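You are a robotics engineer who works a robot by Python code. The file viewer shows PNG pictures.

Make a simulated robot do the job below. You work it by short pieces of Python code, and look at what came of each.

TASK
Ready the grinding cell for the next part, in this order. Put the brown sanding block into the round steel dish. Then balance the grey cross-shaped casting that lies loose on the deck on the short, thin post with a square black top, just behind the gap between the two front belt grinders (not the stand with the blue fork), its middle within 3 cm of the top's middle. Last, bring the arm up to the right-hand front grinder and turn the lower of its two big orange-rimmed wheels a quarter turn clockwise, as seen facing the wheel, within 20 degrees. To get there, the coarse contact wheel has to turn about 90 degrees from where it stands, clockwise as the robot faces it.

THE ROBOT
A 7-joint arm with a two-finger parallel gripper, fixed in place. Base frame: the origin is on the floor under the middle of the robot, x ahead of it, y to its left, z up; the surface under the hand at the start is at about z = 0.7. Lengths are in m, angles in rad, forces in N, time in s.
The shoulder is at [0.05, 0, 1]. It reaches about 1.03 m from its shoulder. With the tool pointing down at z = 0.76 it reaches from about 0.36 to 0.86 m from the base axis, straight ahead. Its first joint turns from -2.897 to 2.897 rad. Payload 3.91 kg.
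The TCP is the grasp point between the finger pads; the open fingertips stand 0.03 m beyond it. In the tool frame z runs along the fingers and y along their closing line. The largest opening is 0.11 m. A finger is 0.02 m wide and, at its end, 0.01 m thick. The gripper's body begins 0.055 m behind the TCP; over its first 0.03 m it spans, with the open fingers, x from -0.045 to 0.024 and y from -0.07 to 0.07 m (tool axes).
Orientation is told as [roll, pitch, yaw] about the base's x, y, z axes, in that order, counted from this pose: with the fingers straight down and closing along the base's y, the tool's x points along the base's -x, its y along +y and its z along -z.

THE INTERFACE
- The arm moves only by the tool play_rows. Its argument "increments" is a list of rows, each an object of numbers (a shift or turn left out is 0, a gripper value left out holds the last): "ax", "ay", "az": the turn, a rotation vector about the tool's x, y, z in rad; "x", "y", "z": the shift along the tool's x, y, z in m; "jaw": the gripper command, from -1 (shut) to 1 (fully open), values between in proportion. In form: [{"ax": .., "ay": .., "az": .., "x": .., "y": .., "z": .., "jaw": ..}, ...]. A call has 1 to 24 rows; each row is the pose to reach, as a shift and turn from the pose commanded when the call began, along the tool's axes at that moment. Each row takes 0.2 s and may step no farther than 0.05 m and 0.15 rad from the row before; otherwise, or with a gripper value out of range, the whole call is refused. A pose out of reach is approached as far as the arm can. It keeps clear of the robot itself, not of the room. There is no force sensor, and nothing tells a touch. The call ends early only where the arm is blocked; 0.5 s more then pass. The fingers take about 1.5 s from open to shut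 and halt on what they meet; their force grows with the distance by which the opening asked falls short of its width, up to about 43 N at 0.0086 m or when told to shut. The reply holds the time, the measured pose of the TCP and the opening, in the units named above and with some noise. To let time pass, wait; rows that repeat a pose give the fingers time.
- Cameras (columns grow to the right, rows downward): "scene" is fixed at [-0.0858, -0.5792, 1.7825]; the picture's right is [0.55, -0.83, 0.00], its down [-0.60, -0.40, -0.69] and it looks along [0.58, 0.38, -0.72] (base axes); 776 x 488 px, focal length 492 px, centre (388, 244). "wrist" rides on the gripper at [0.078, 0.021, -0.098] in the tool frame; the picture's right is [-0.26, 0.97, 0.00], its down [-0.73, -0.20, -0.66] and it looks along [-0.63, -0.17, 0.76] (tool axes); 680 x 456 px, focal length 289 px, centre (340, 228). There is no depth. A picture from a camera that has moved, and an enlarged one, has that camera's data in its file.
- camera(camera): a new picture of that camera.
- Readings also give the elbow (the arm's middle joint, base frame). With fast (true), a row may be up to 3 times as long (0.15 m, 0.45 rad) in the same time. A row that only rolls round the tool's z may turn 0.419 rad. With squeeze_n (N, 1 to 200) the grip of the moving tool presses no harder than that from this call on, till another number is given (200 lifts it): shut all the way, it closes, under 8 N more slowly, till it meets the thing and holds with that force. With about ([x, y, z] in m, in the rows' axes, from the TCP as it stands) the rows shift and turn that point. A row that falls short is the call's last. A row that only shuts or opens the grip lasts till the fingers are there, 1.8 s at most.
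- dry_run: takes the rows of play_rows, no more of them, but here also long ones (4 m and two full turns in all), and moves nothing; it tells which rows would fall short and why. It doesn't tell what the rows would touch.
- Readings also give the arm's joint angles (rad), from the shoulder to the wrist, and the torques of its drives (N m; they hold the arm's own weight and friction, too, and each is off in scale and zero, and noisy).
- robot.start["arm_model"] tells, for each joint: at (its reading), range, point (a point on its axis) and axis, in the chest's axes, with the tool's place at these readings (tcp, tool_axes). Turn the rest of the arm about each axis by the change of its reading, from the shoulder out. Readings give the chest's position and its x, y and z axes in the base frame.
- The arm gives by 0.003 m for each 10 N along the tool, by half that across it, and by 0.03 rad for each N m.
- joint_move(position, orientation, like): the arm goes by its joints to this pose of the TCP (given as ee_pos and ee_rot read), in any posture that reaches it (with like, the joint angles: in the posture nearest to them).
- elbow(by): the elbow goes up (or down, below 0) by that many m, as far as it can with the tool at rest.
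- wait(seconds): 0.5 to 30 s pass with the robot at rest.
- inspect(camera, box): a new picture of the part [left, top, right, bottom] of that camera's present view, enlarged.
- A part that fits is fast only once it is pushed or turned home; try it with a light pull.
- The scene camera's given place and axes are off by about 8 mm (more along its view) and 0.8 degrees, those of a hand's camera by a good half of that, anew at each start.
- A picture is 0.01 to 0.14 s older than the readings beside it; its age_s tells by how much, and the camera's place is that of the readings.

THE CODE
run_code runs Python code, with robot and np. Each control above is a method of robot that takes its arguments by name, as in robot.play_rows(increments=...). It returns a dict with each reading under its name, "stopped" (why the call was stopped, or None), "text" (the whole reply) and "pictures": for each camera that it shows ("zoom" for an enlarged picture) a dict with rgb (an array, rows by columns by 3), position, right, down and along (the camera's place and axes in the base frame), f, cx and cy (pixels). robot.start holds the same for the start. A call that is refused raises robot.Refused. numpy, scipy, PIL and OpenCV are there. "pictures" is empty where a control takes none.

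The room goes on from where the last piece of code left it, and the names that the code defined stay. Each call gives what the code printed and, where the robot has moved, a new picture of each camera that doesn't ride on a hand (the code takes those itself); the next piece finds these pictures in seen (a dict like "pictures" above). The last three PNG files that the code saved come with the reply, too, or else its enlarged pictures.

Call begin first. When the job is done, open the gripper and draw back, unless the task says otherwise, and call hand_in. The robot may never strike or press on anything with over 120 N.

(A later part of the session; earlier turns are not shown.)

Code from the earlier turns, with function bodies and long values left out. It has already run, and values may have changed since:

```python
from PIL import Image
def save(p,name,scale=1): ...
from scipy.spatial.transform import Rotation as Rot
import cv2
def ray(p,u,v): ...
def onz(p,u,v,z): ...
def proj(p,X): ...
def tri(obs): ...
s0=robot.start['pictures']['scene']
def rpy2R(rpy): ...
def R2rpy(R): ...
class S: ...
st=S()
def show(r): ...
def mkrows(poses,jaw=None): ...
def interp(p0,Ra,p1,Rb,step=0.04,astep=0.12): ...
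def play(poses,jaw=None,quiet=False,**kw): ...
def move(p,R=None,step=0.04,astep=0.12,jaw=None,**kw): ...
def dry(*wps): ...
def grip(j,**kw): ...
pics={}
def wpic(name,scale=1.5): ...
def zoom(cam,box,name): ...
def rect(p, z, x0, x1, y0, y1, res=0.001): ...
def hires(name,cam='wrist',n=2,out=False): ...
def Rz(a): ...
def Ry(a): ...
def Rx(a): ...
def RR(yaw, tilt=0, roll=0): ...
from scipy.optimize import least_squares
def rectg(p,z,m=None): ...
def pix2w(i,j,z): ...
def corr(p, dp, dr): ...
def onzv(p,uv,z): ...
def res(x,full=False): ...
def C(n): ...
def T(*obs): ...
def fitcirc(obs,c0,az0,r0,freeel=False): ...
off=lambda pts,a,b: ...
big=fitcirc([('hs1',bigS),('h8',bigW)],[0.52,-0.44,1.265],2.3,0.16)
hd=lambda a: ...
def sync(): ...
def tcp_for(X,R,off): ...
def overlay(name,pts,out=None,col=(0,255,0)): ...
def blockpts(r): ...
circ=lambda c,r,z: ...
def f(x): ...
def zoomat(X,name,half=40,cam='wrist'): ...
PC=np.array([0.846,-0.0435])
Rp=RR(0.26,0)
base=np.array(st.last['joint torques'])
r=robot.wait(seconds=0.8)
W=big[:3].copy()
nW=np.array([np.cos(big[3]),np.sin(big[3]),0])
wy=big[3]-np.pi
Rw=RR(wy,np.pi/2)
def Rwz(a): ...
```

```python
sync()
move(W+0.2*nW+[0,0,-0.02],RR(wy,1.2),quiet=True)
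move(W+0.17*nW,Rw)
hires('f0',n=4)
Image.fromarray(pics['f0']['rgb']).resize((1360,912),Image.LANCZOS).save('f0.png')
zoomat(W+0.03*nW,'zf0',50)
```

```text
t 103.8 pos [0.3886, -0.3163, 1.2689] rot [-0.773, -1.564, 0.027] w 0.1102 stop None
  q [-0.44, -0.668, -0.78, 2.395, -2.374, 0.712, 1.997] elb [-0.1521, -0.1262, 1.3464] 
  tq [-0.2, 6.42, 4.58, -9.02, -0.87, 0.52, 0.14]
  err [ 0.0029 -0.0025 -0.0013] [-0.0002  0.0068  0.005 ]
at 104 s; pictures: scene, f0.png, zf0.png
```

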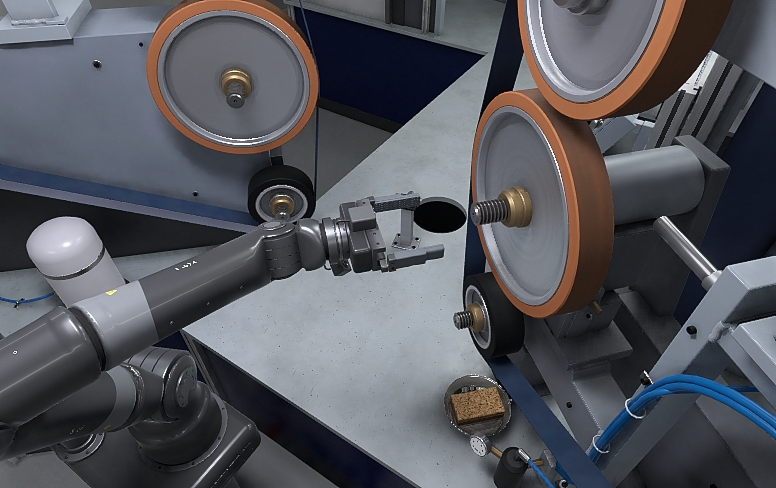

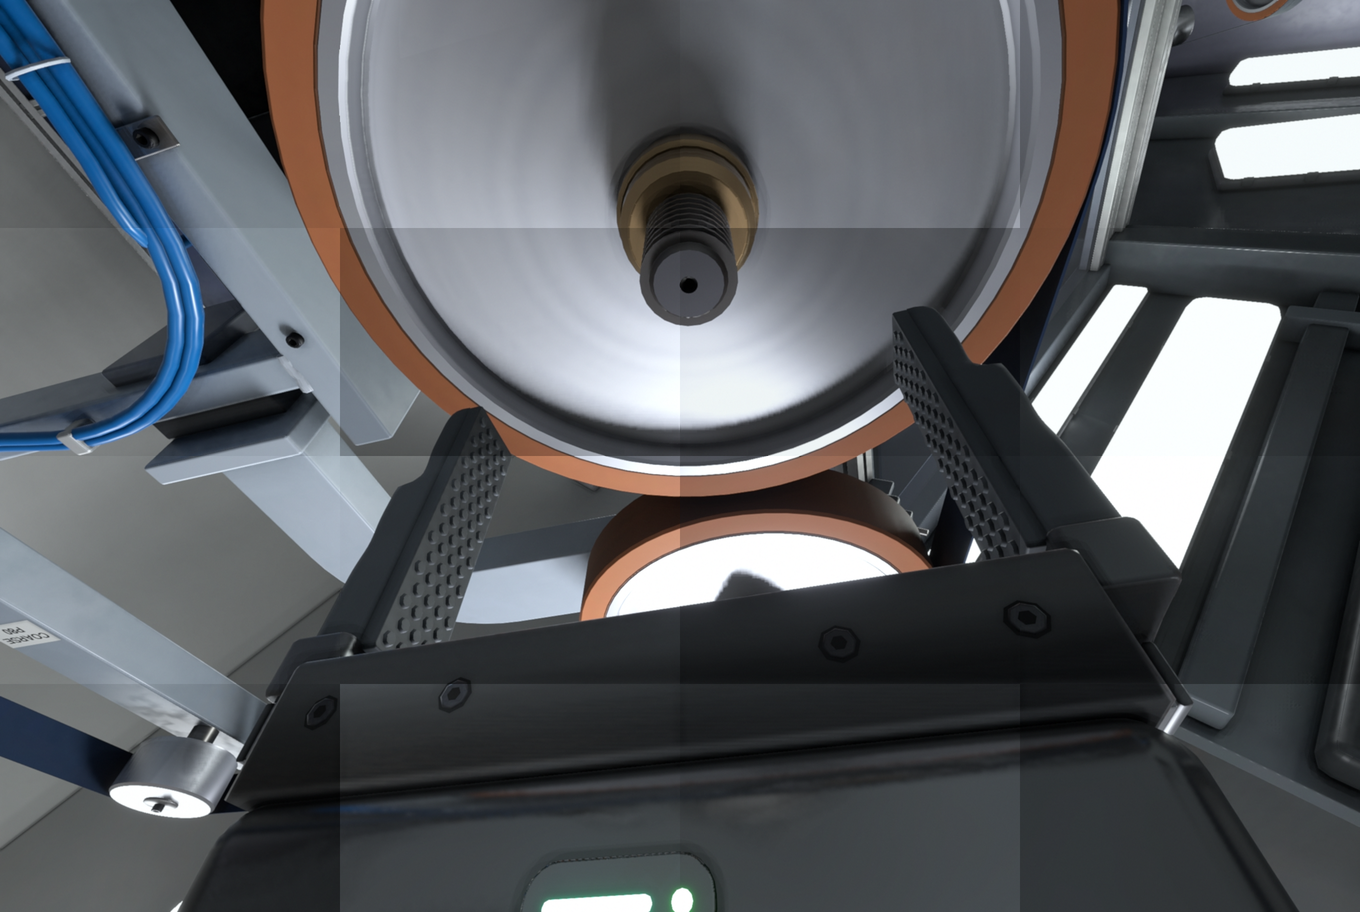

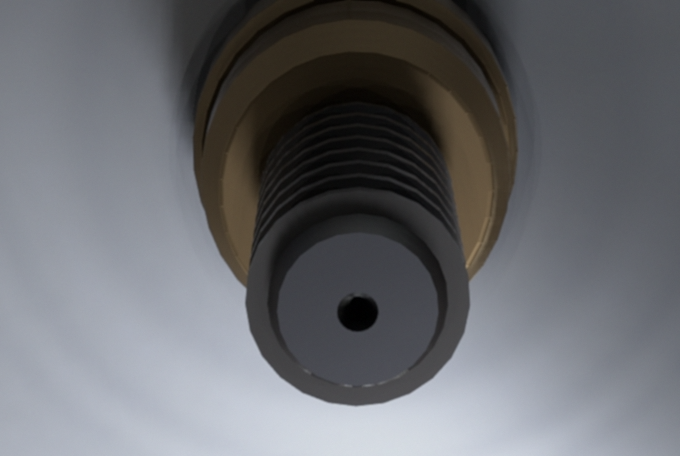

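```python
tip,e=T(('hs2',2780+120/2,1050+481/2),('zf0',357,312));print(tip,e)
tW=np.array([-nW[1],nW[0],0])  # to the right when facing the wheel
print('tip n,t,z',(tip-W)@nW,(tip-W)@tW,(tip-W)[2])
AX=tip-((tip-W)@nW)*nW; print(AX,W)
def ring(name,pts):
    p=C(name)
    def f(x):
        o=[]
        for u,v in pts:
            a,d=ray(p,u,v);c=AX+x[0]*nW;t=((c-a)@nW)/(d@nW);o.append(np.linalg.norm(a+t*d-c)-x[1])
        return o
    s=least_squares(f,[0.01,0.028]);return s.x,np.abs(s.fun).max()
cv=lambda pts:[(2780+u/2,1050+v/2) for u,v in pts]
print('nut front',ring('hs2',cv([(490,190),(560,240),(600,340),(620,450),(600,580),(550,632)])))
print('nut back',ring('hs2',cv([(590,175),(660,225),(715,320),(738,450),(725,570),(680,625)])))
print('washer back',ring('hs2',cv([(700,137),(780,210),(825,320),(838,440),(820,570),(770,625)])))
print('rim outer',ring('hs1',off([(300,115),(420,195),(520,400),(565,640),(555,850),(480,990),(400,1022),(145,560),(215,150)],1750,250)))
print('rim back',ring('hs1',off([(620,270),(680,430),(706,640),(690,830),(620,960)],1750,250)))
def sample(p,X):
    D=X-p['position'];zz=D@p['along']; u=p['cx']+p['f']*(D@p['right'])/zz; v=p['cy']+p['f']*(D@p['down'])/zz
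    return cv2.remap(np.asarray(p['rgb']).astype(np.float32),(u-0.5).astype(np.float32),(v-0.5).astype(np.float32),cv2.INTER_LINEAR)
UP=np.array([0,0,1.])
def face(p,n=-0.012,R=0.19,res=0.0004):
    a=np.arange(-R,R,res);A,B=np.meshgrid(a,-a)
    return sample(p,AX+n*nW+A[...,None]*tW+B[...,None]*UP)
def tread(p,R=0.18,a0=-30,a1=130):
    th=np.radians(np.arange(a0,a1,0.125));ns=np.arange(0,-0.075,-0.0004);TH,N=np.meshgrid(th,ns)
    return sample(p,AX+N[...,None]*nW+R*(np.sin(TH)[...,None]*tW+np.cos(TH)[...,None]*UP))
def enh(im,s1=1.5,s2=14,g=12):
    y=im.mean(2)+3; h=cv2.GaussianBlur(y,(0,0),s1)/cv2.GaussianBlur(y,(0,0),s2)-1
    return np.clip(128+h*128*g,0,255).astype(np.uint8)
z=zoom('scene',[440,80,660,330],'zw0')
Image.fromarray(enh(face(C('hs2')),g=25)).save('c1.png')
tr=tread(C('hs2'))
Image.fromarray(np.vstack([np.clip(tr*2,0,255).astype(np.uint8),np.dstack([enh(tr,g=20)]*3)])).save('c2.png')
Image.fromarray(enh(face(C('f0')),g=25)).save('c3.png')
```

```text
[ 0.4615 -0.3809  1.2696] [0.00028785165553158506, 0.0002878516555317211]
tip n,t,z 0.06884508214926396 -0.0027622253124291625 -0.0006156073626726322
[ 0.5118 -0.4278  1.2696] [ 0.5099 -0.4299  1.2702]
nut front (array([0.0129, 0.0293]), np.float64(0.001073173075351392))
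nut back (array([-0.0025,  0.0302]), np.float64(0.0025783800844721115))
washer back (array([-0.0155,  0.0331]), np.float64(0.0004558197340485612))
rim outer (array([-0.0029,  0.178 ]), np.float64(0.00204155449222021))
rim back (array([-0.049 ,  0.1828]), np.float64(0.0016628667104149342))
at 104 s; pictures: c1.png, c2.png, c3.png
```

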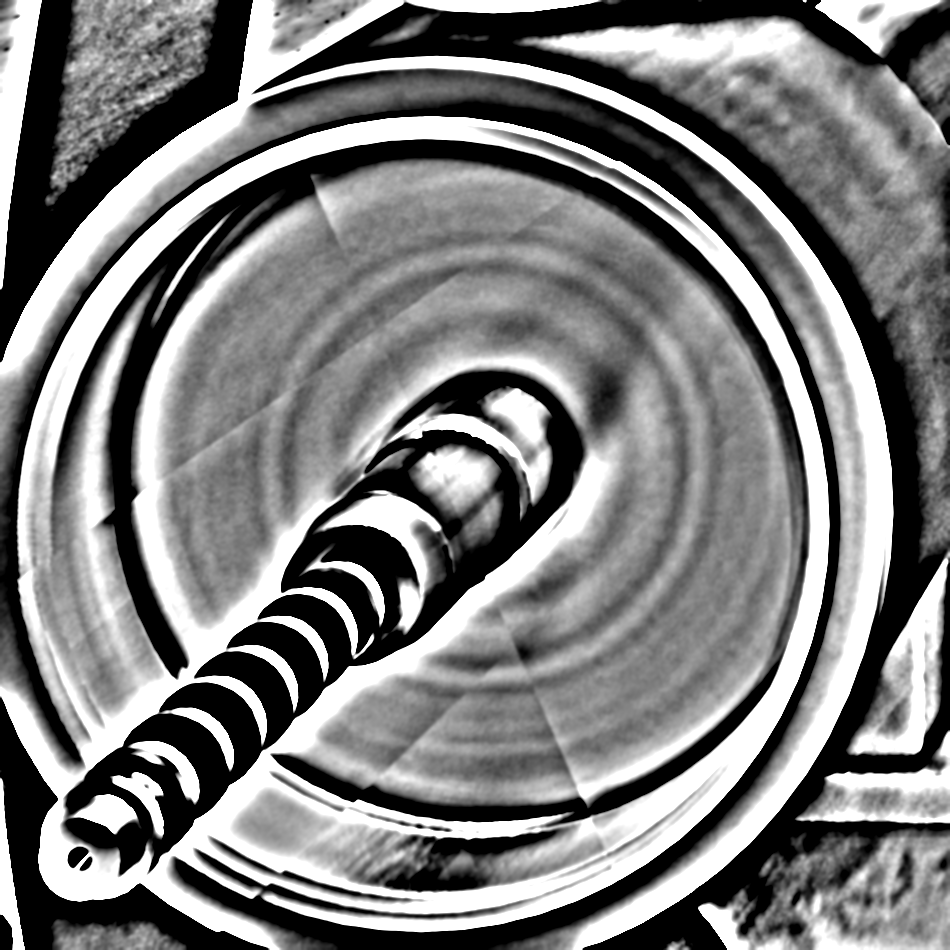

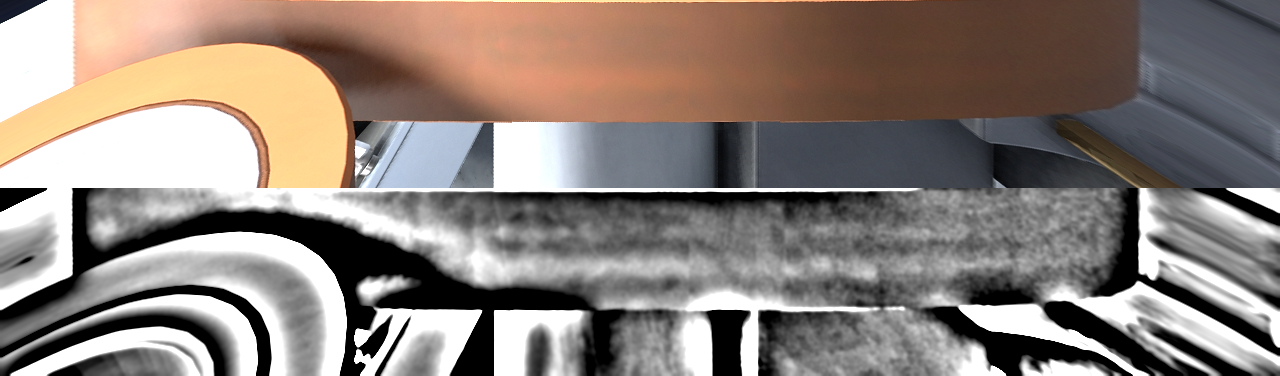

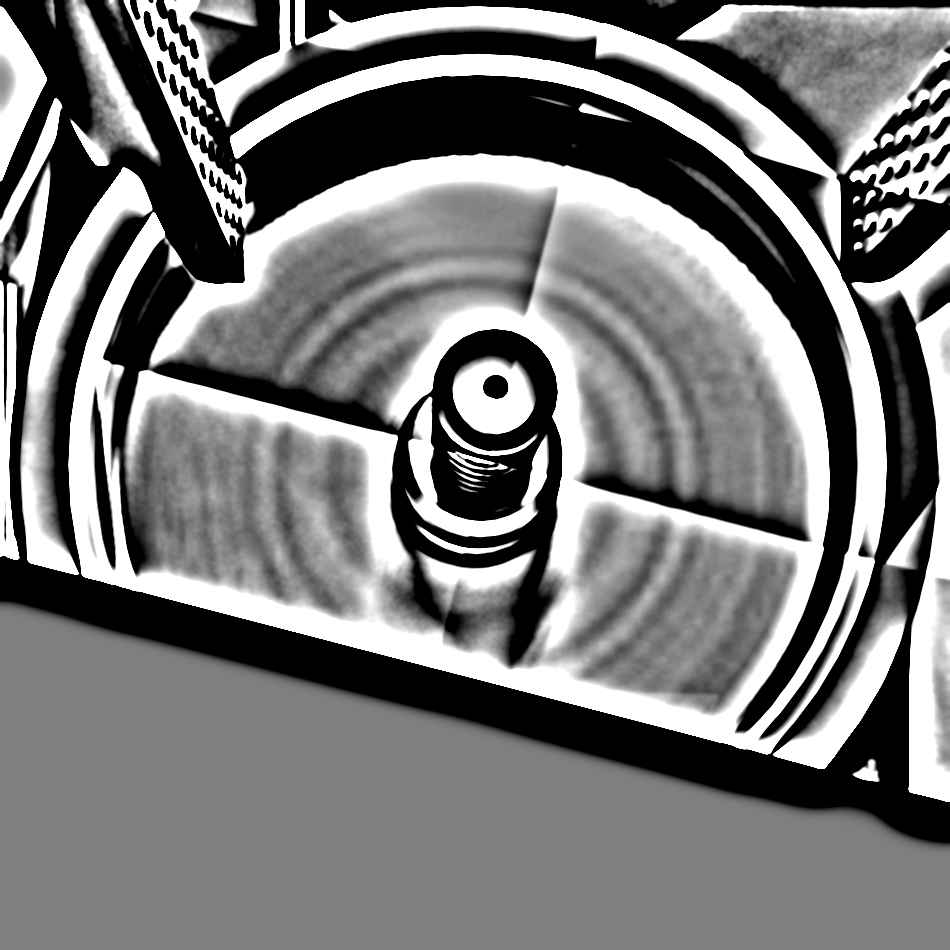

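```python
import time
def avgzoom(cam,box,N=6):
    ps=[robot.inspect(camera=cam,box=box)['pictures']['zoom'] for _ in range(N)]
    q=dict(ps[0]); A=np.array([p['rgb'] for p in ps],np.float32); q['rgb']=A.mean(0); q['sd']=A.std(0).mean(); return q
snaps={}
def snap(name,N=5):
    a=avgzoom('scene',[465,85,655,205],N); b=avgzoom('scene',[465,200,655,320],N); c=avgzoom('scene',[490,135,680,255],N)
    snaps[name]=(a,b,c); return a,b,c
t0=time.time(); a,b,c=snap('ref',8); print(time.time()-t0,a['sd'])
def trd(name):
    return [tread(C(p),R=0.1828) for p in snaps[name]]
Image.fromarray(np.vstack([enh(t[:130],s1=2,g=25) for t in trd('ref')])).save('c2.png')
sync()
dry((W+0.12*nW,Rwz(-1.2)),(AX+0.03*nW,Rwz(-1.2)),(AX+0.03*nW,Rwz(0.5)))
move(AX+0.125*nW,Rwz(-1.2),astep=0.1)
wpic('w8')
```

```text
31.260100603103638 0.6908129
every row is in reach
t 106.6 pos [0.4193, -0.3409, 1.2698] rot [-1.57, -0.371, 0.82] w 0.1102 stop None
  q [-0.159, -0.393, -0.703, 2.314, -2.676, 0.55, 1.279] elb [-0.0785, -0.0467, 1.3993] 
  tq [0.61, -1.6, 2.3, -9.59, -0.44, 0.91, 0.04]
  err [-0.0011  0.0016  0.0002] [0.0007 0.0004 0.0005]
at 107 s; pictures: scene, c2.png, w8.png
```

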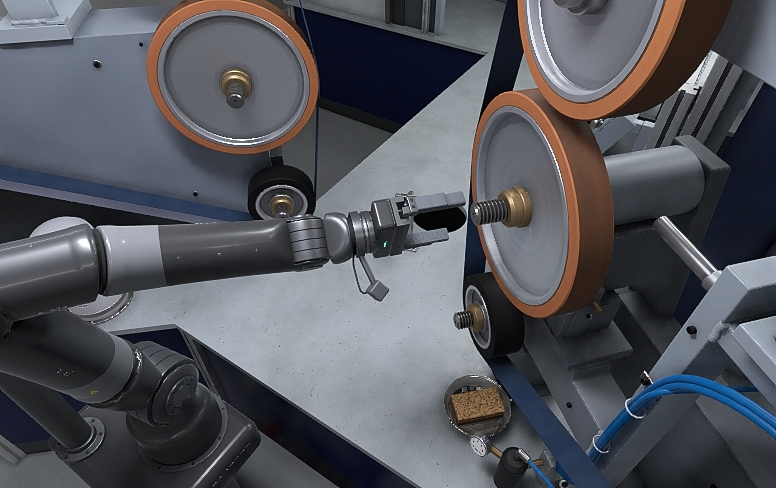

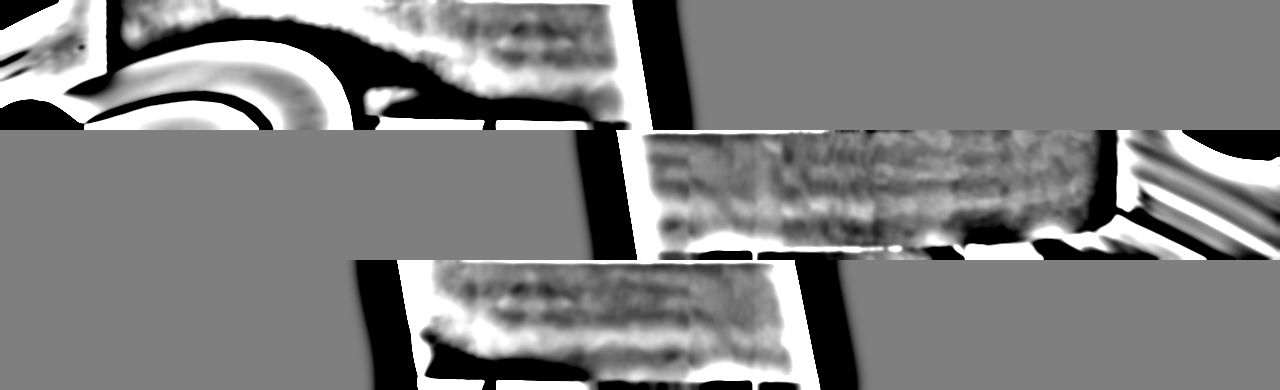

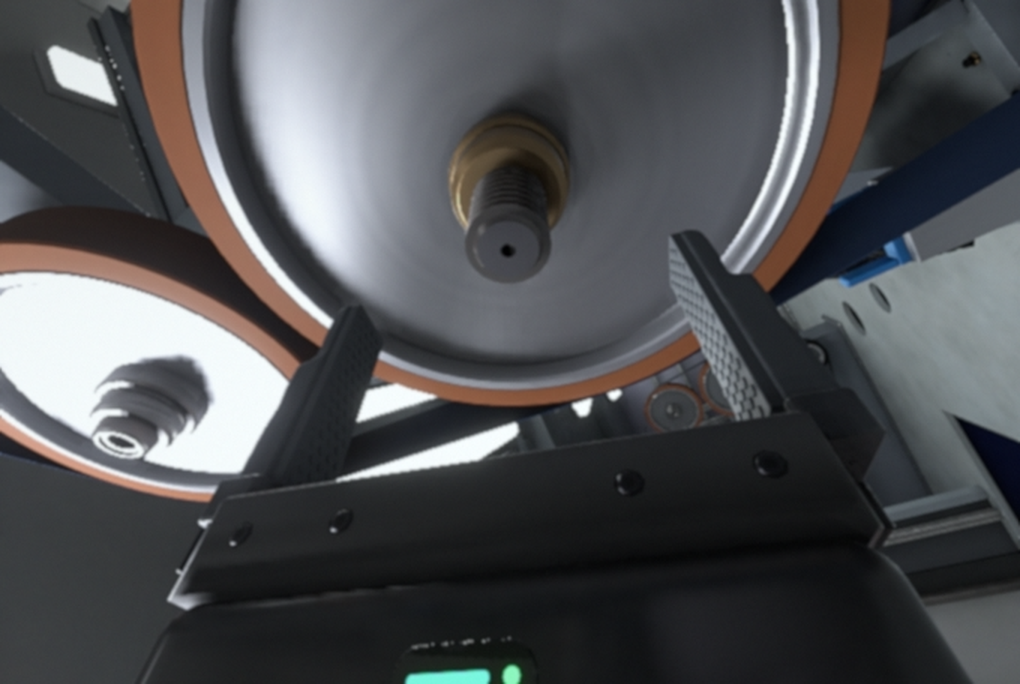

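```python
print(T(('hs2',2780+120/2,1050+481/2),('zf0',357,312),('w8',507,250)),proj(C('w8'),tip)*1.5)
a0=-1.2
sync(); move(AX+0.07*nW,Rwz(a0),step=0.015)
zoom('wrist',[190,60,490,260],'zf1')
def rel(r):
    d=np.array(r['ee_pos'])-AX; e=Rot.from_matrix(Rw.T@rpy2R(r['ee_rot'])).as_rotvec()
    print('   n,t,z',np.array([d@nW,d@tW,d[2]]),'rotvec',e,'w',r['width'],'tq',r['joint torques'],'q',r['joint angles'])
rel(st.last)
sync(); move(AX+0.031*nW,Rwz(a0),step=0.008); rel(st.last)
zoom('wrist',[190,100,490,300],'zf2')
zoom('scene',[410,150,590,270],'z1')
```

```text
(array([ 0.4612, -0.3817,  1.27  ]), [0.0008684670238627584, 0.0007298715191457469, 0.001185575783247495]) [510.9804 253.4183]
t 107.8 pos [0.4614, -0.3802, 1.2705] rot [-1.569, -0.374, 0.82] w 0.1102 stop None
  q [-0.389, -0.272, -0.976, 2.189, -2.787, 0.532, 1.405] elb [-0.0236, -0.0632, 1.4112] 
  tq [0.74, -1.52, 2.61, -9.79, -0.28, 0.94, 0.04]
  err [ 0.0007 -0.0001  0.0009] [ 0.0035 -0.001   0.0009]
   n,t,z [ 0.0694 -0.0004  0.0009] rotvec [-0.0018  0.001  -1.1968] w 0.1102 tq [0.74, -1.52, 2.61, -9.79, -0.28, 0.94, 0.04] q [-0.389, -0.272, -0.976, 2.189, -2.787, 0.532, 1.405]
t 109.2 pos [0.4893, -0.4081, 1.2695] rot [-1.582, -0.369, 0.815] w 0.1102 stop None
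  q [-0.737, -0.236, -1.325, 2.103, -2.812, 0.548, 1.424] elb [0.011, -0.0869, 1.4124] 
  tq [0.93, 2.42, 2.86, -9.76, -0.38, 1.06, 0.07]
  err [ 0.0001 -0.0014 -0.0001] [-0.0085 -0.0064 -0.0088]
   n,t,z [ 0.0299  0.0009 -0.0001] rotvec [ 0.014  -0.0039 -1.2018] w 0.1102 tq [0.93, 2.42, 2.86, -9.76, -0.38, 1.06, 0.07] q [-0.737, -0.236, -1.325, 2.103, -2.812, 0.548, 1.424]
at 109 s; pictures: scene, zf1.png, zf2.png, z1.png
```

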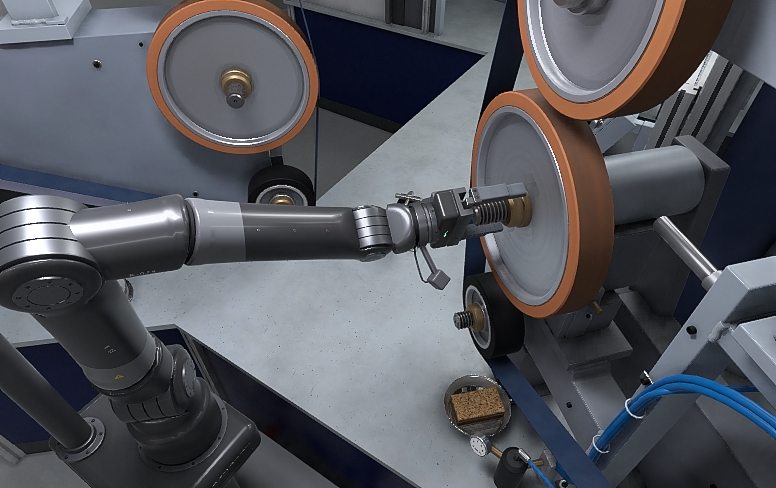

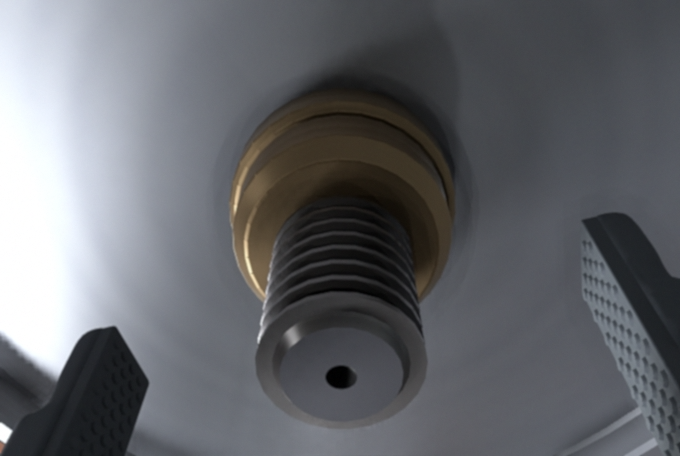

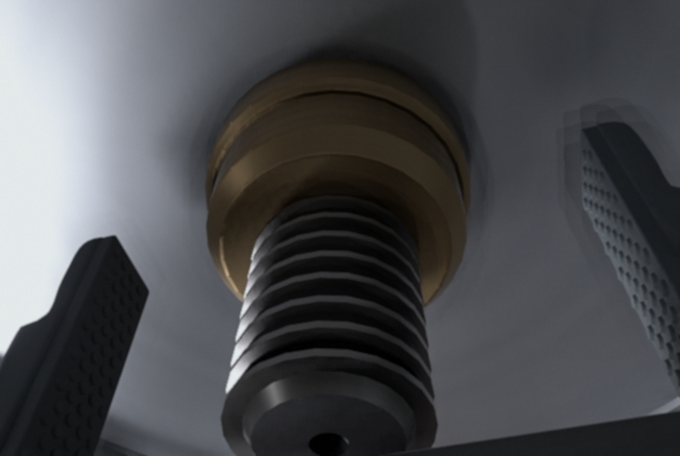

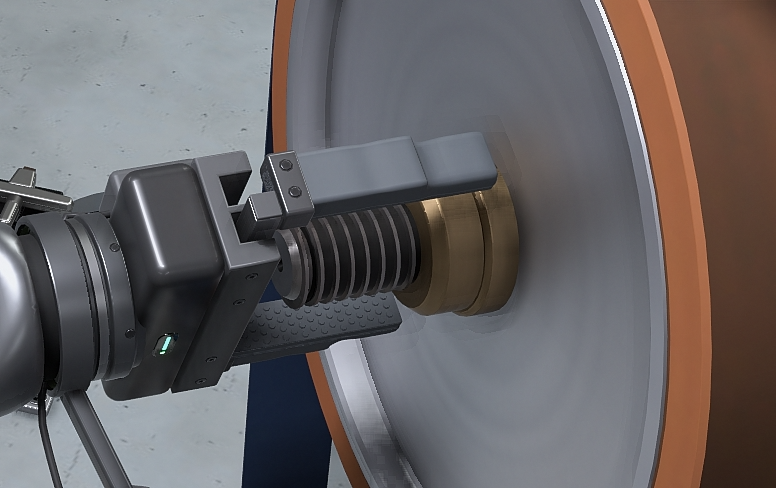

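```python
sync(); move(AX+0.031*nW,Rwz(a0),quiet=True); rel(st.last)
r=grip(-1,squeeze_n=200); r=robot.wait(seconds=0.6); st.last=r; rel(r)
def roll_of(r):
    M=Rw.T@rpy2R(r['ee_rot']); return np.degrees(np.arctan2(M[1,0]-M[0,1],M[0,0]+M[1,1]))
rolls={}
snap('g0',3); rolls['g0']=roll_of(st.last); zoom('wrist',[190,100,490,300],'zg0')
move(st.p,st.R@Rz(np.radians(10)),astep=0.04,quiet=True); rel(st.last)
snap('g1',3); rolls['g1']=roll_of(st.last); zoom('wrist',[190,100,490,300],'zg1')
print(rolls)
def strip(name):
    a,b,c=trd(name); o=c.copy(); o[:,:520]=a[:,:520]*c[10:100,500:540].mean()/a[10:100,500:540].mean(); o[:,720:]=b[:,720:]*c[10:100,700:740].mean()/b[10:100,700:740].mean(); return o[6:112,400:1080]
Image.fromarray(np.vstack([enh(strip(n),s1=2,g=25) for n in ['ref','g0','g1']])).resize((1360,636)).save('c2.png')
```

```text
n,t,z [ 0.0321 -0.0003  0.0006] rotvec [-0.0061  0.0016 -1.2028] w 0.1102 tq [0.41, 3.29, 2.96, -9.94, -0.45, 1.04, 0.1] q [-0.738, -0.271, -1.311, 2.1, -2.78, 0.531, 1.36]
t 112.0 pos [0.4875, -0.4074, 1.271] rot [-1.574, -0.368, 0.823] w 0.0619 stop None
  q [-0.742, -0.271, -1.312, 2.1, -2.784, 0.538, 1.361] elb [0.001, -0.0973, 1.4073] 
  tq [-0.24, 2.5, 2.41, -7.27, -0.26, 0.86, 0.21]
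   n,t,z [0.0317 0.0017 0.0014] rotvec [-0.     -0.0002 -1.2018] w 0.0619 tq [-0.22, 2.87, 3.02, -6.99, -0.17, 0.54, 0.19] q [-0.74, -0.269, -1.311, 2.1, -2.78, 0.536, 1.36]
   n,t,z [0.0317 0.0016 0.0015] rotvec [ 0.0018  0.0008 -1.0398] w 0.0619 tq [0.11, 6.61, 3.5, -5.87, -0.26, 0.07, 0.03] q [-0.846, -0.398, -1.326, 2.098, -2.646, 0.599, 1.281]
{'g0': np.float64(-68.85785622398055), 'g1': np.float64(-59.57595009129352)}
at 114 s; pictures: scene, zg0.png, zg1.png, c2.png
```

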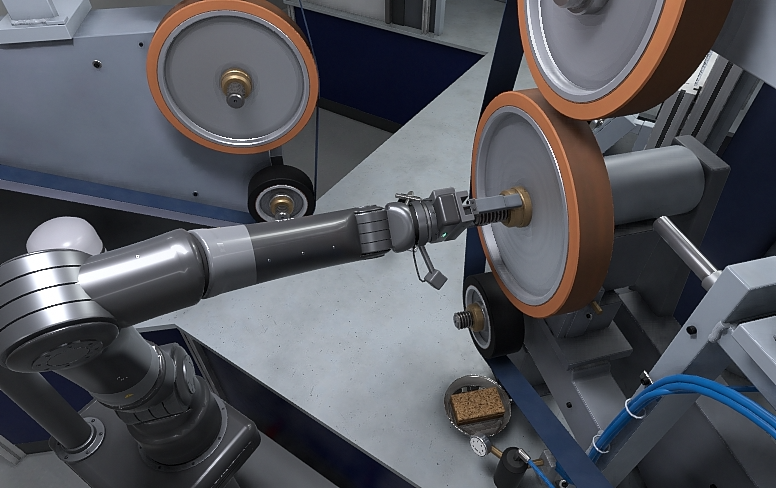

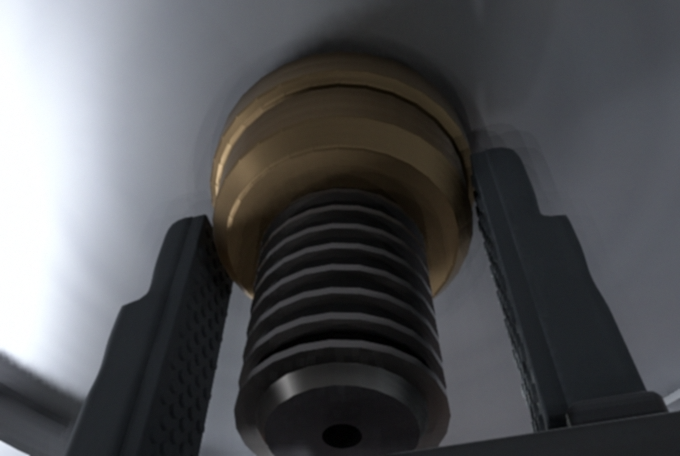

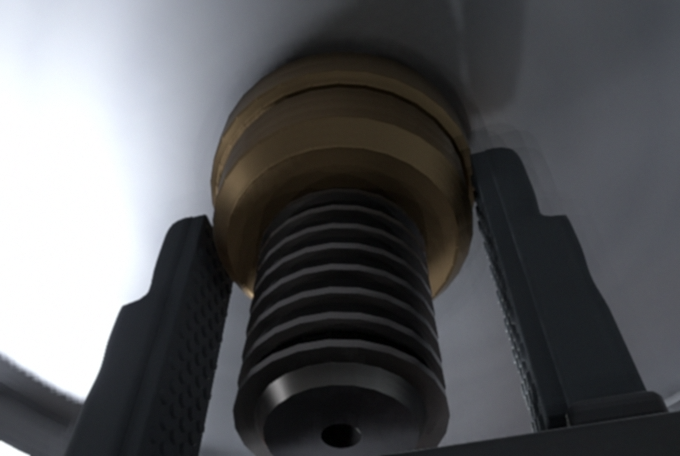

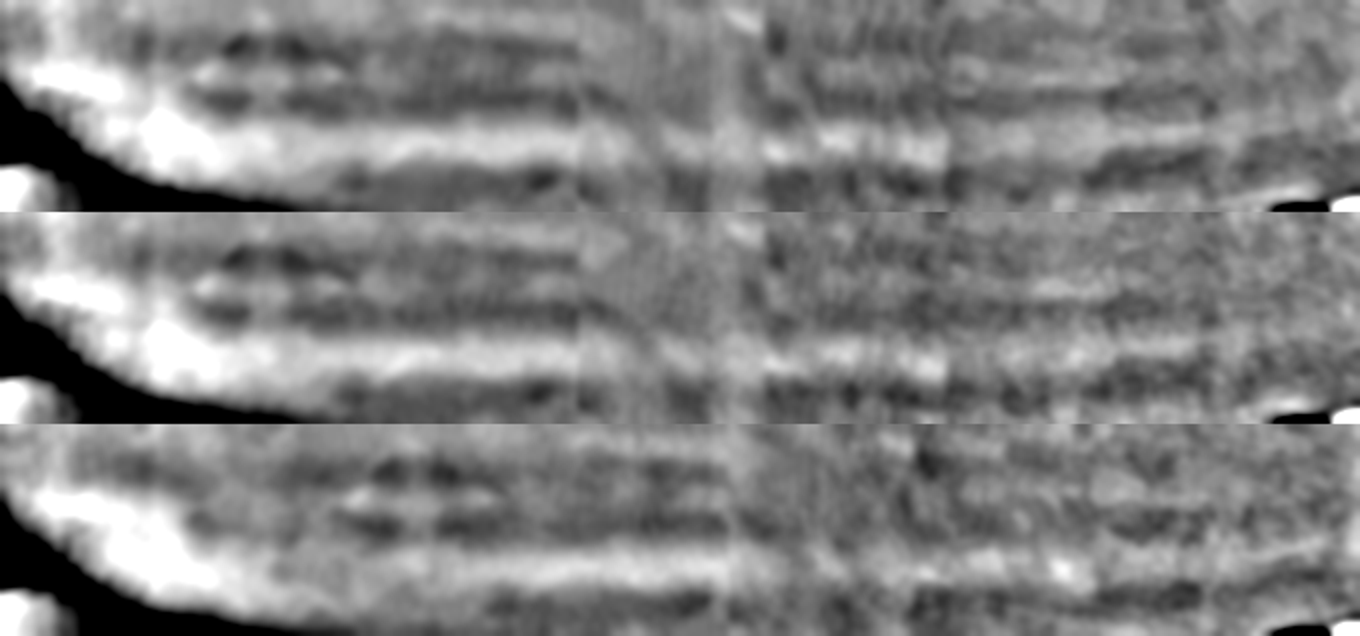

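```python
def hp(name):
    y=strip(name).mean(2); y=np.log(y+3)
    h=cv2.GaussianBlur(y,(0,0),2)-cv2.GaussianBlur(y,(0,0),sigmaX=25,sigmaY=2)
    return h[4:84,80:].astype(np.float32)
def shift(a,b,maxd=40):
    A,B=hp(a),hp(b);best=[]
    for s in range(-40,int(maxd*8)):
        x=A[:,max(0,-s):A.shape[1]-max(0,s)];y=B[:,max(0,s):B.shape[1]-max(0,-s)]
        best.append(np.corrcoef(x.ravel(),y.ravel())[0,1])
    k=int(np.argmax(best)); return (k-40)/8,round(best[k],2)
print(shift('ref','g0'),shift('g0','g1'))
prev='g1'
for k in range(2,6):
    r=move(st.p,st.R@Rz(np.radians(20)),astep=0.045,quiet=True); rel(r); print('   elbow',r['elbow'])
    if not st.ok: break
    n='g%d'%k; snap(n,4); rolls[n]=roll_of(r)
    print(n,'hand',rolls[n]-rolls[prev],'tread',shift(prev,n),'total hand',rolls[n]-rolls['g0']); prev=n
Image.fromarray(np.vstack([enh(strip(n),s1=2,g=25) for n in ['ref','g1','g2','g3','g4','g5'] if n in snaps])).resize((1360,1272)).save('c2.png')
zoom('wrist',[190,100,490,300],'zg5')
```

```text
(0.0, np.float64(0.96)) (-0.25, np.float64(0.77))
   n,t,z [0.0316 0.0018 0.0017] rotvec [ 0.0029 -0.0005 -0.6758] w 0.0619 tq [-1.29, 9.43, 4.99, -4.35, -0.39, -0.38, -0.11] q [-0.918, -0.522, -1.311, 2.098, -2.562, 0.667, 1.452]
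   elbow [-0.0403, -0.1828, 1.3682]
g2 hand 20.85564150706424 tread (0.0, np.float64(0.73)) total hand 30.13754763975127
   n,t,z [0.0315 0.002  0.0018] rotvec [ 0.003  -0.0035 -0.3278] w 0.0619 tq [-1.78, 11.84, 6.11, -3.41, 0.25, -1.16, -0.15] q [-0.986, -0.656, -1.281, 2.098, -2.503, 0.75, 1.62]
   elbow [-0.057, -0.2274, 1.3377]
g3 hand 19.93999903588289 tread (0.0, np.float64(0.67)) total hand 50.07754667563416
   n,t,z [0.0311 0.0011 0.0014] rotvec [ 0.003  -0.003   0.0226] w 0.0618 tq [-2.05, 13.04, 6.52, -2.82, 0.16, -0.82, 0.03] q [-1.042, -0.777, -1.246, 2.098, -2.468, 0.831, 1.822]
   elbow [-0.0604, -0.2658, 1.3099]
g4 hand 20.07530493542817 tread (0.0, np.float64(0.53)) total hand 70.15285161106233
   n,t,z [0.0311 0.0013 0.0013] rotvec [ 0.0039 -0.0045  0.3688] w 0.0619 tq [-2.27, 15.6, 7.29, -2.28, 0.3, -1.22, -0.1] q [-1.105, -0.904, -1.203, 2.1, -2.452, 0.922, 2.028]
   elbow [-0.0602, -0.3055, 1.2707]
g5 hand 19.833981438158784 tread (19.125, np.float64(0.5)) total hand 89.98683304922112
at 122 s; pictures: scene, c2.png, zg5.png
```

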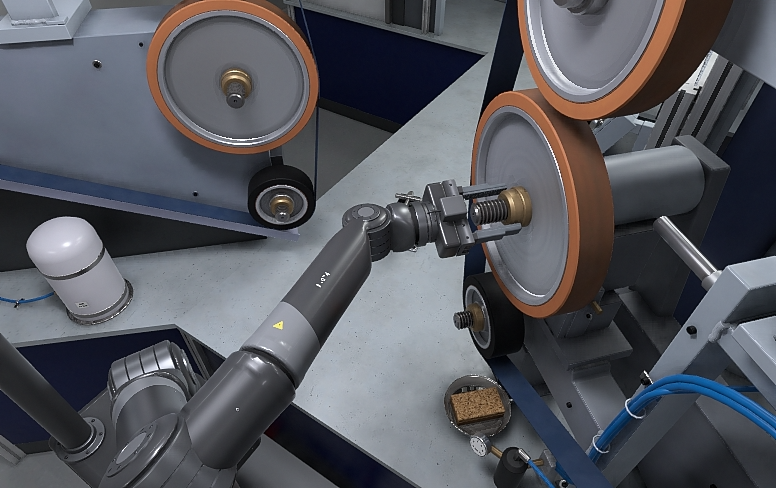

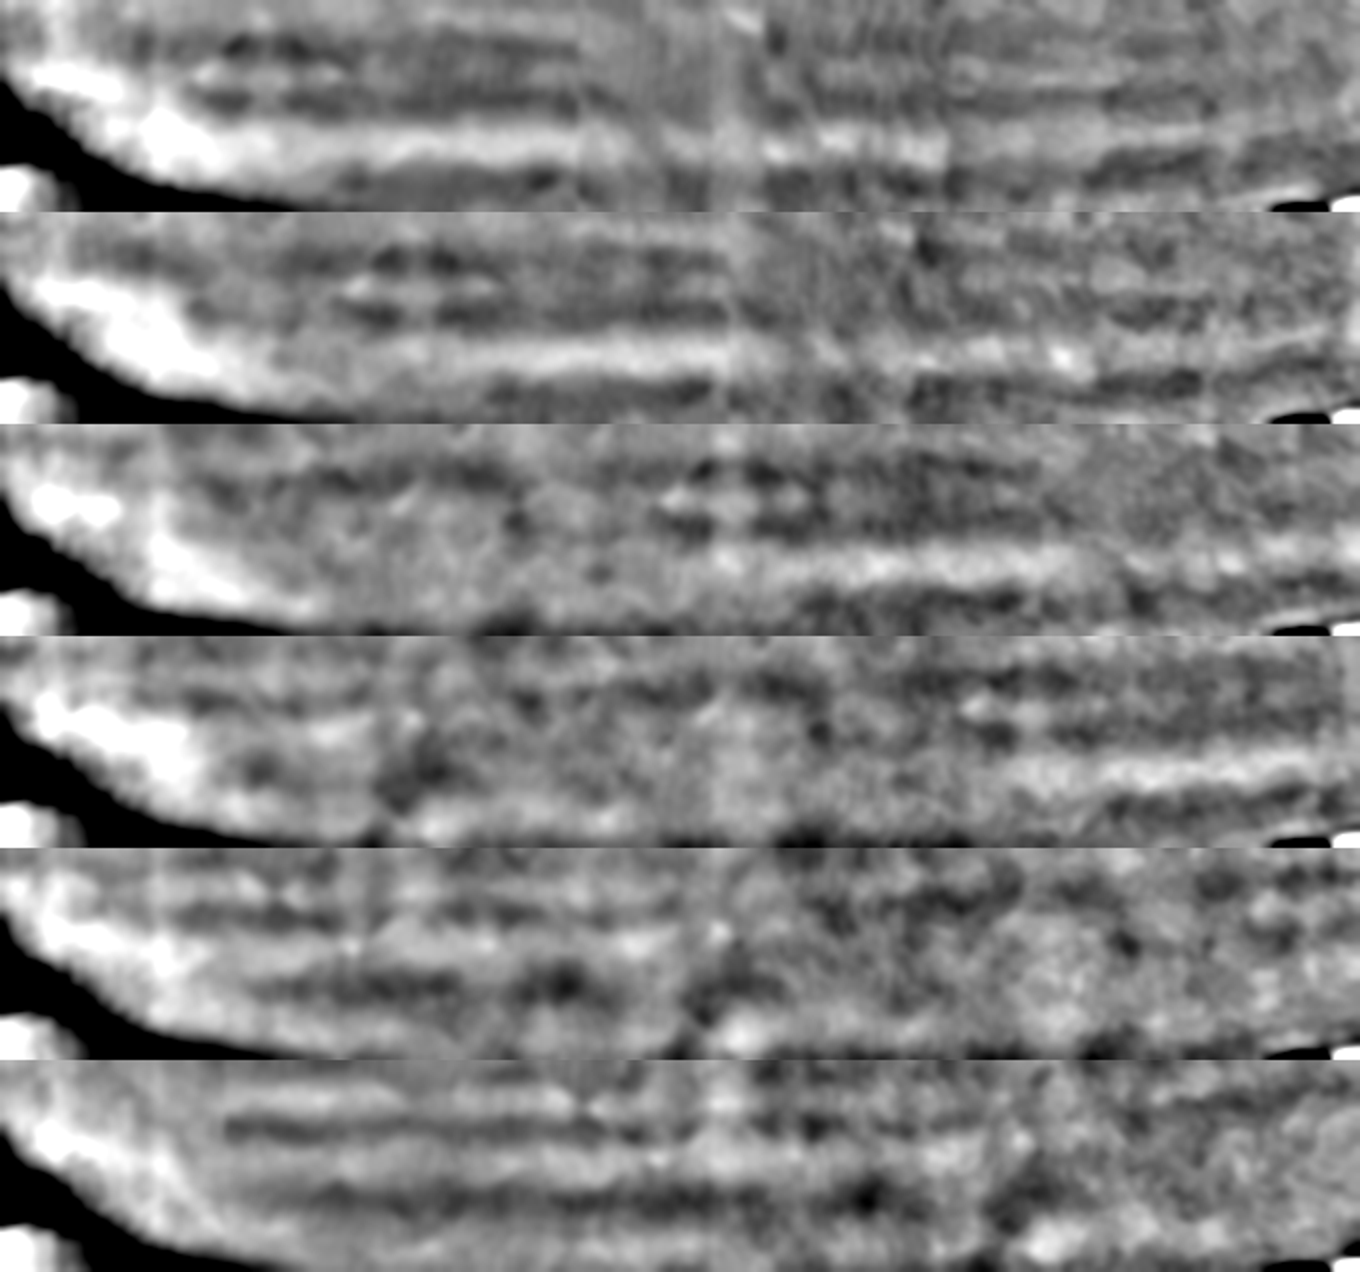

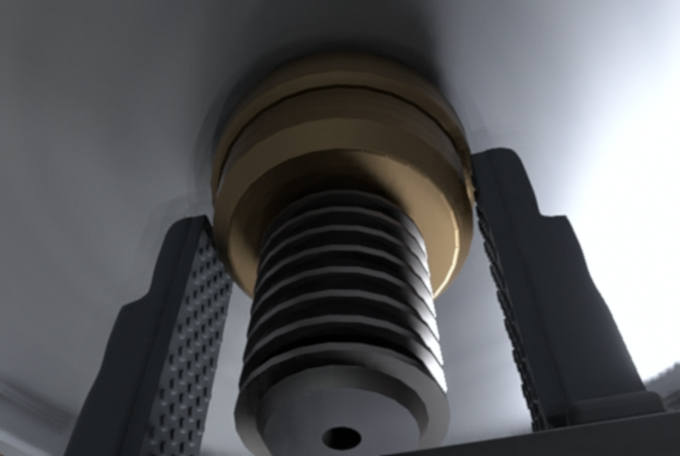

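```python
r=grip(1.0); r=robot.wait(seconds=0.8); st.last=r; rel(r)
sync()
r=move(st.p+0.05*nW,st.R,step=0.0125,quiet=True); rel(r); print(r['elbow'])
r=move(st.p+0.08*nW,st.R,step=0.03,quiet=True); rel(r); print(r['elbow'])
r=robot.wait(seconds=4); st.last=r
snap('end',5)
seq=['ref','g1','g2','g3','g4','g5']
bg=np.mean([hp(n) for n in seq],0)
def shift2(a,b,sub=True):
    A,B=hp(a)-bg,hp(b)-bg;best=[]
    for s in range(-40,320):
        x=A[:,max(0,-s):A.shape[1]-max(0,s)];y=B[:,max(0,s):B.shape[1]-max(0,-s)]
        best.append(np.corrcoef(x.ravel(),y.ravel())[0,1])
    k=int(np.argmax(best)); return (k-40)/8,round(float(best[k]),2)
ss=[shift2(a,b) for a,b in zip(seq,seq[1:]+[])]+[shift2('g5','end')]
print(ss,sum(s[0] for s in ss))
Image.fromarray(np.vstack([enh(strip(n),s1=2,g=25) for n in ['g5','end']])).resize((1360,424)).save('c2.png')
```

```text
t 123.2 pos [0.4885, -0.406, 1.2701] rot [1.545, -1.199, -2.297] w 0.1097 stop None
  q [-1.101, -0.899, -1.201, 2.098, -2.433, 0.913, 2.021] elb [-0.0641, -0.3021, 1.2756] 
  tq [0.68, 15.64, 8.95, -7.25, -0.94, -0.04, 0.07]
   n,t,z [0.032  0.0001 0.0007] rotvec [0.002  0.0088 0.3717] w 0.1097 tq [0.34, 14.97, 8.66, -6.91, -1.07, 0.06, 0.13] q [-1.101, -0.899, -1.201, 2.098, -2.433, 0.913, 2.021]
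   n,t,z [ 0.0825  0.0001 -0.0008] rotvec [0.002  0.0088 0.3697] w 0.1097 tq [-0.01, 13.59, 7.89, -7.76, -1.03, 0.06, 0.08] q [-0.988, -0.906, -1.08, 2.218, -2.384, 0.955, 2.028]
[-0.0989, -0.2855, 1.275]
   n,t,z [ 0.1618  0.0008 -0.0002] rotvec [0.003  0.009  0.3717] w 0.1097 tq [-0.11, 11.86, 6.49, -7.73, -1.19, -0.06, 0.04] q [-0.817, -0.944, -0.869, 2.384, -2.271, 1.014, 2.014]
[-0.1532, -0.257, 1.2669]
[(9.25, 0.56), (19.625, 0.7), (18.875, 0.75), (19.125, 0.82), (19.0, 0.82), (0.0, 0.97)] 85.875
at 130 s; pictures: scene, c2.png
```

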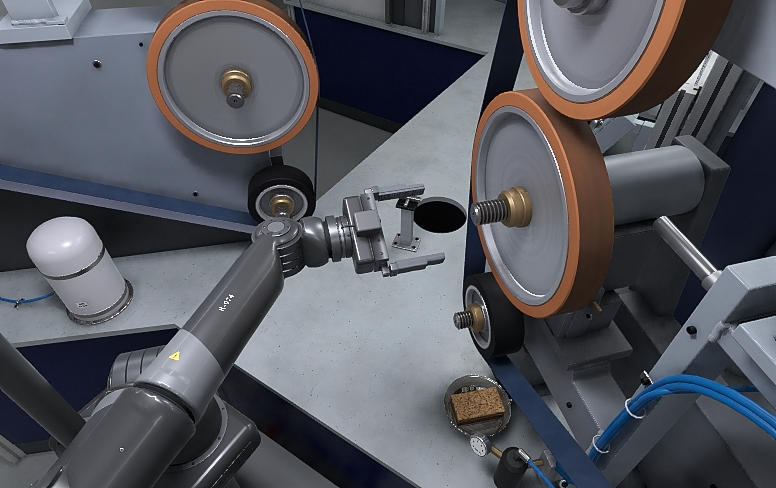

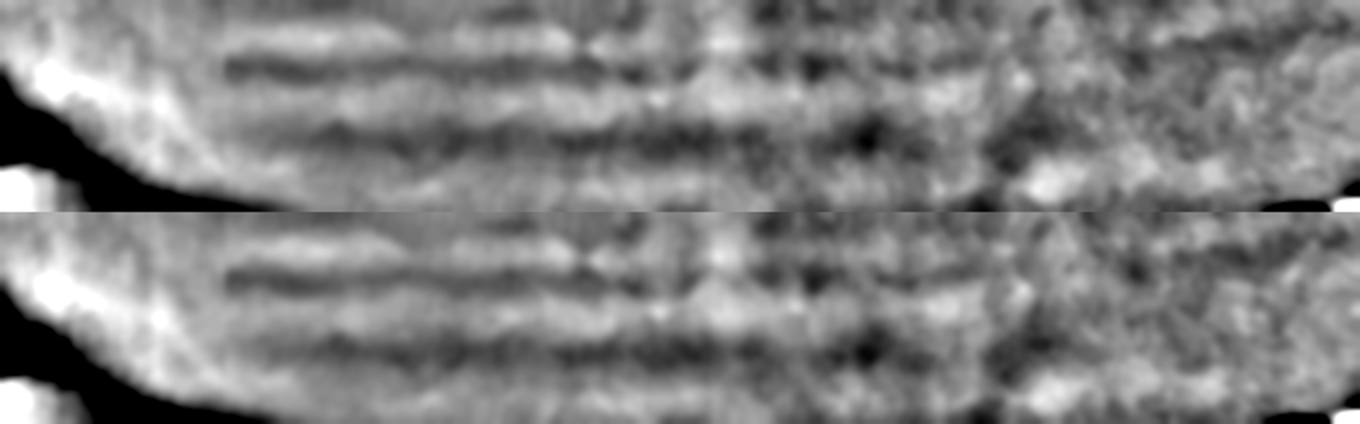

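```python
r=move(st.p+0.05*nW+[0,0,0.02],st.R,step=0.02)
r=robot.wait(seconds=3); st.last=r
zoomat(np.r_[PC,0.87],'e1',30,'scene')
zoom('scene',[420,340,540,470],'e2')
p=robot.camera(camera='scene')['pictures']['scene']
d=np.abs(cv2.GaussianBlur(p['rgb'].astype(np.float32),(0,0),1)-cv2.GaussianBlur(s0['rgb'].astype(np.float32),(0,0),1)).max(2)
Image.fromarray(np.clip(d*5,0,255).astype(np.uint8)).resize((1164,732)).save('d.png')
print('cross bar middle',onz(C('zx8'),340,265,0.888),'top middle',PC)
```

```text
t 131.3 pos [0.3558, -0.2844, 1.2891] rot [1.545, -1.199, -2.297] w 0.1097 stop None
  q [-0.712, -0.976, -0.693, 2.429, -2.122, 1.031, 1.946] elb [-0.1833, -0.2337, 1.2617] 
  tq [0.01, 12.25, 5.91, -8.33, -1.24, 0.03, 0.13]
  err [-0.001  -0.0011 -0.0012] [0.0002 0.0003 0.0011]
cross bar middle [ 0.8494 -0.0442  0.888 ] top middle [ 0.846  -0.0435]
at 134 s; pictures: scene, e1.png, e2.png, d.png
```

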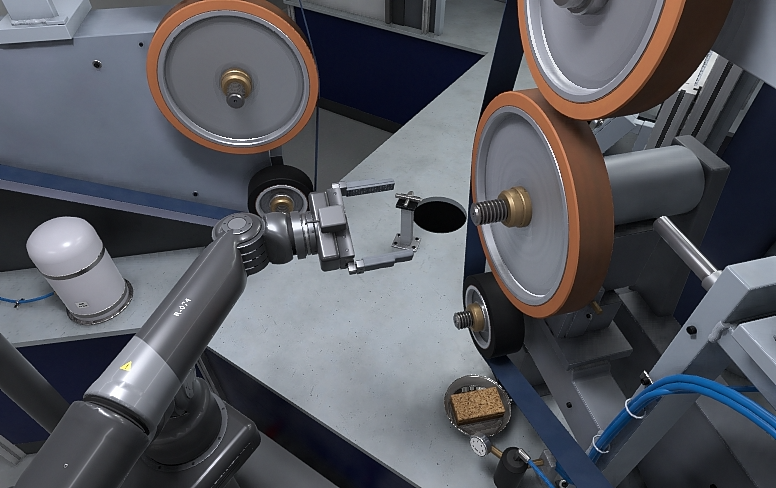

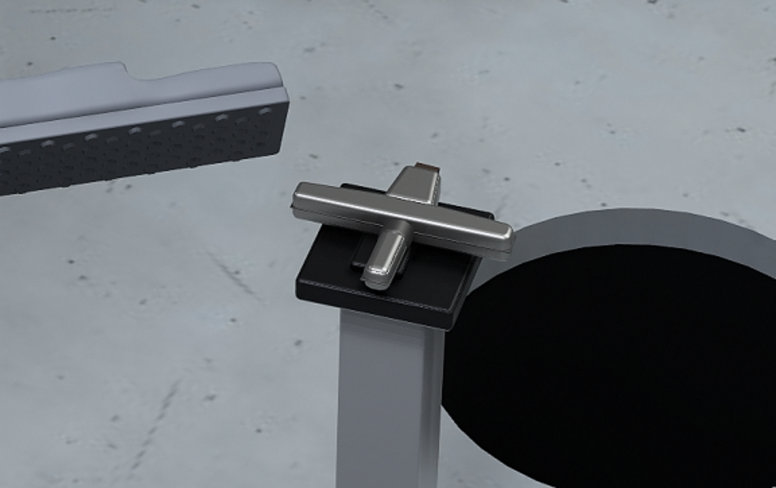

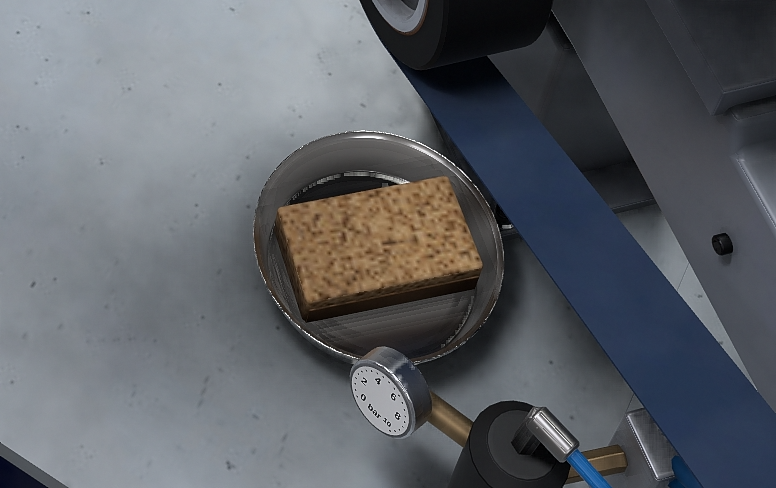

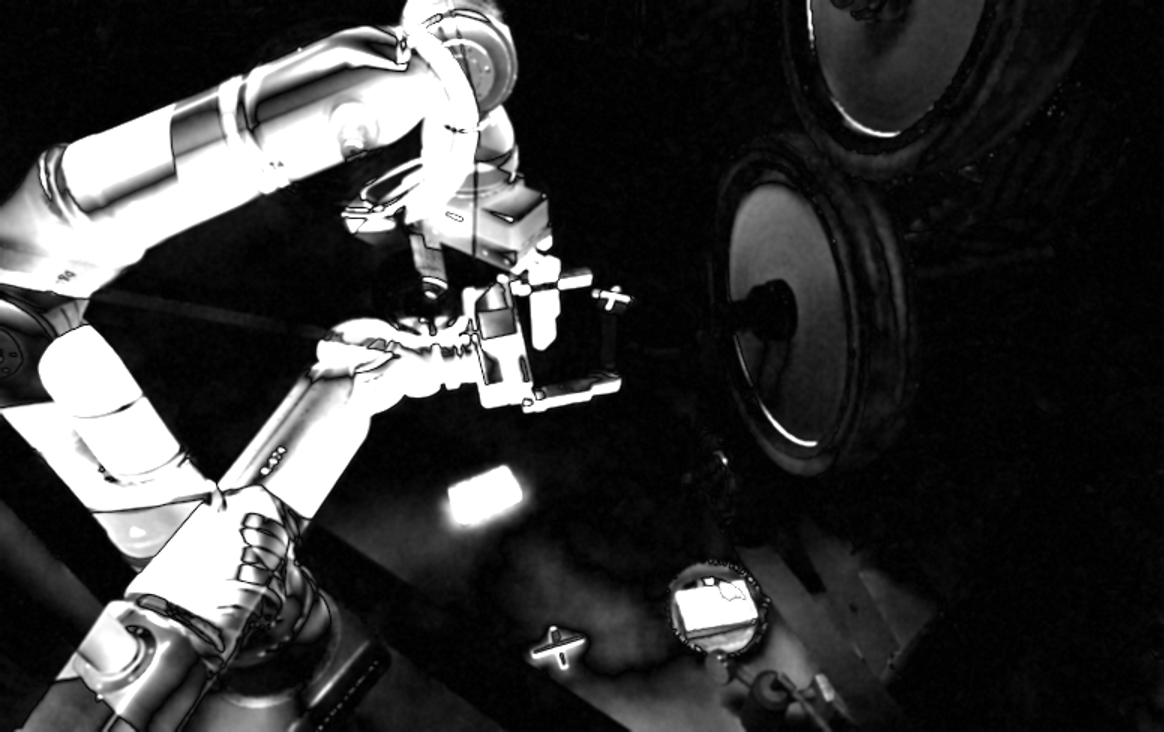

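```python
hires('hs3','scene',4)
a=pics['hs1']['rgb'][0:490,2050:2950].astype(np.float32);b=pics['hs3']['rgb'][0:490,2050:2950].astype(np.float32)
Image.fromarray(np.vstack([enh(a,s1=2,g=20),enh(b,s1=2,g=20)])).save('c2.png')
```

```text
at 134 s; pictures: c2.png
```

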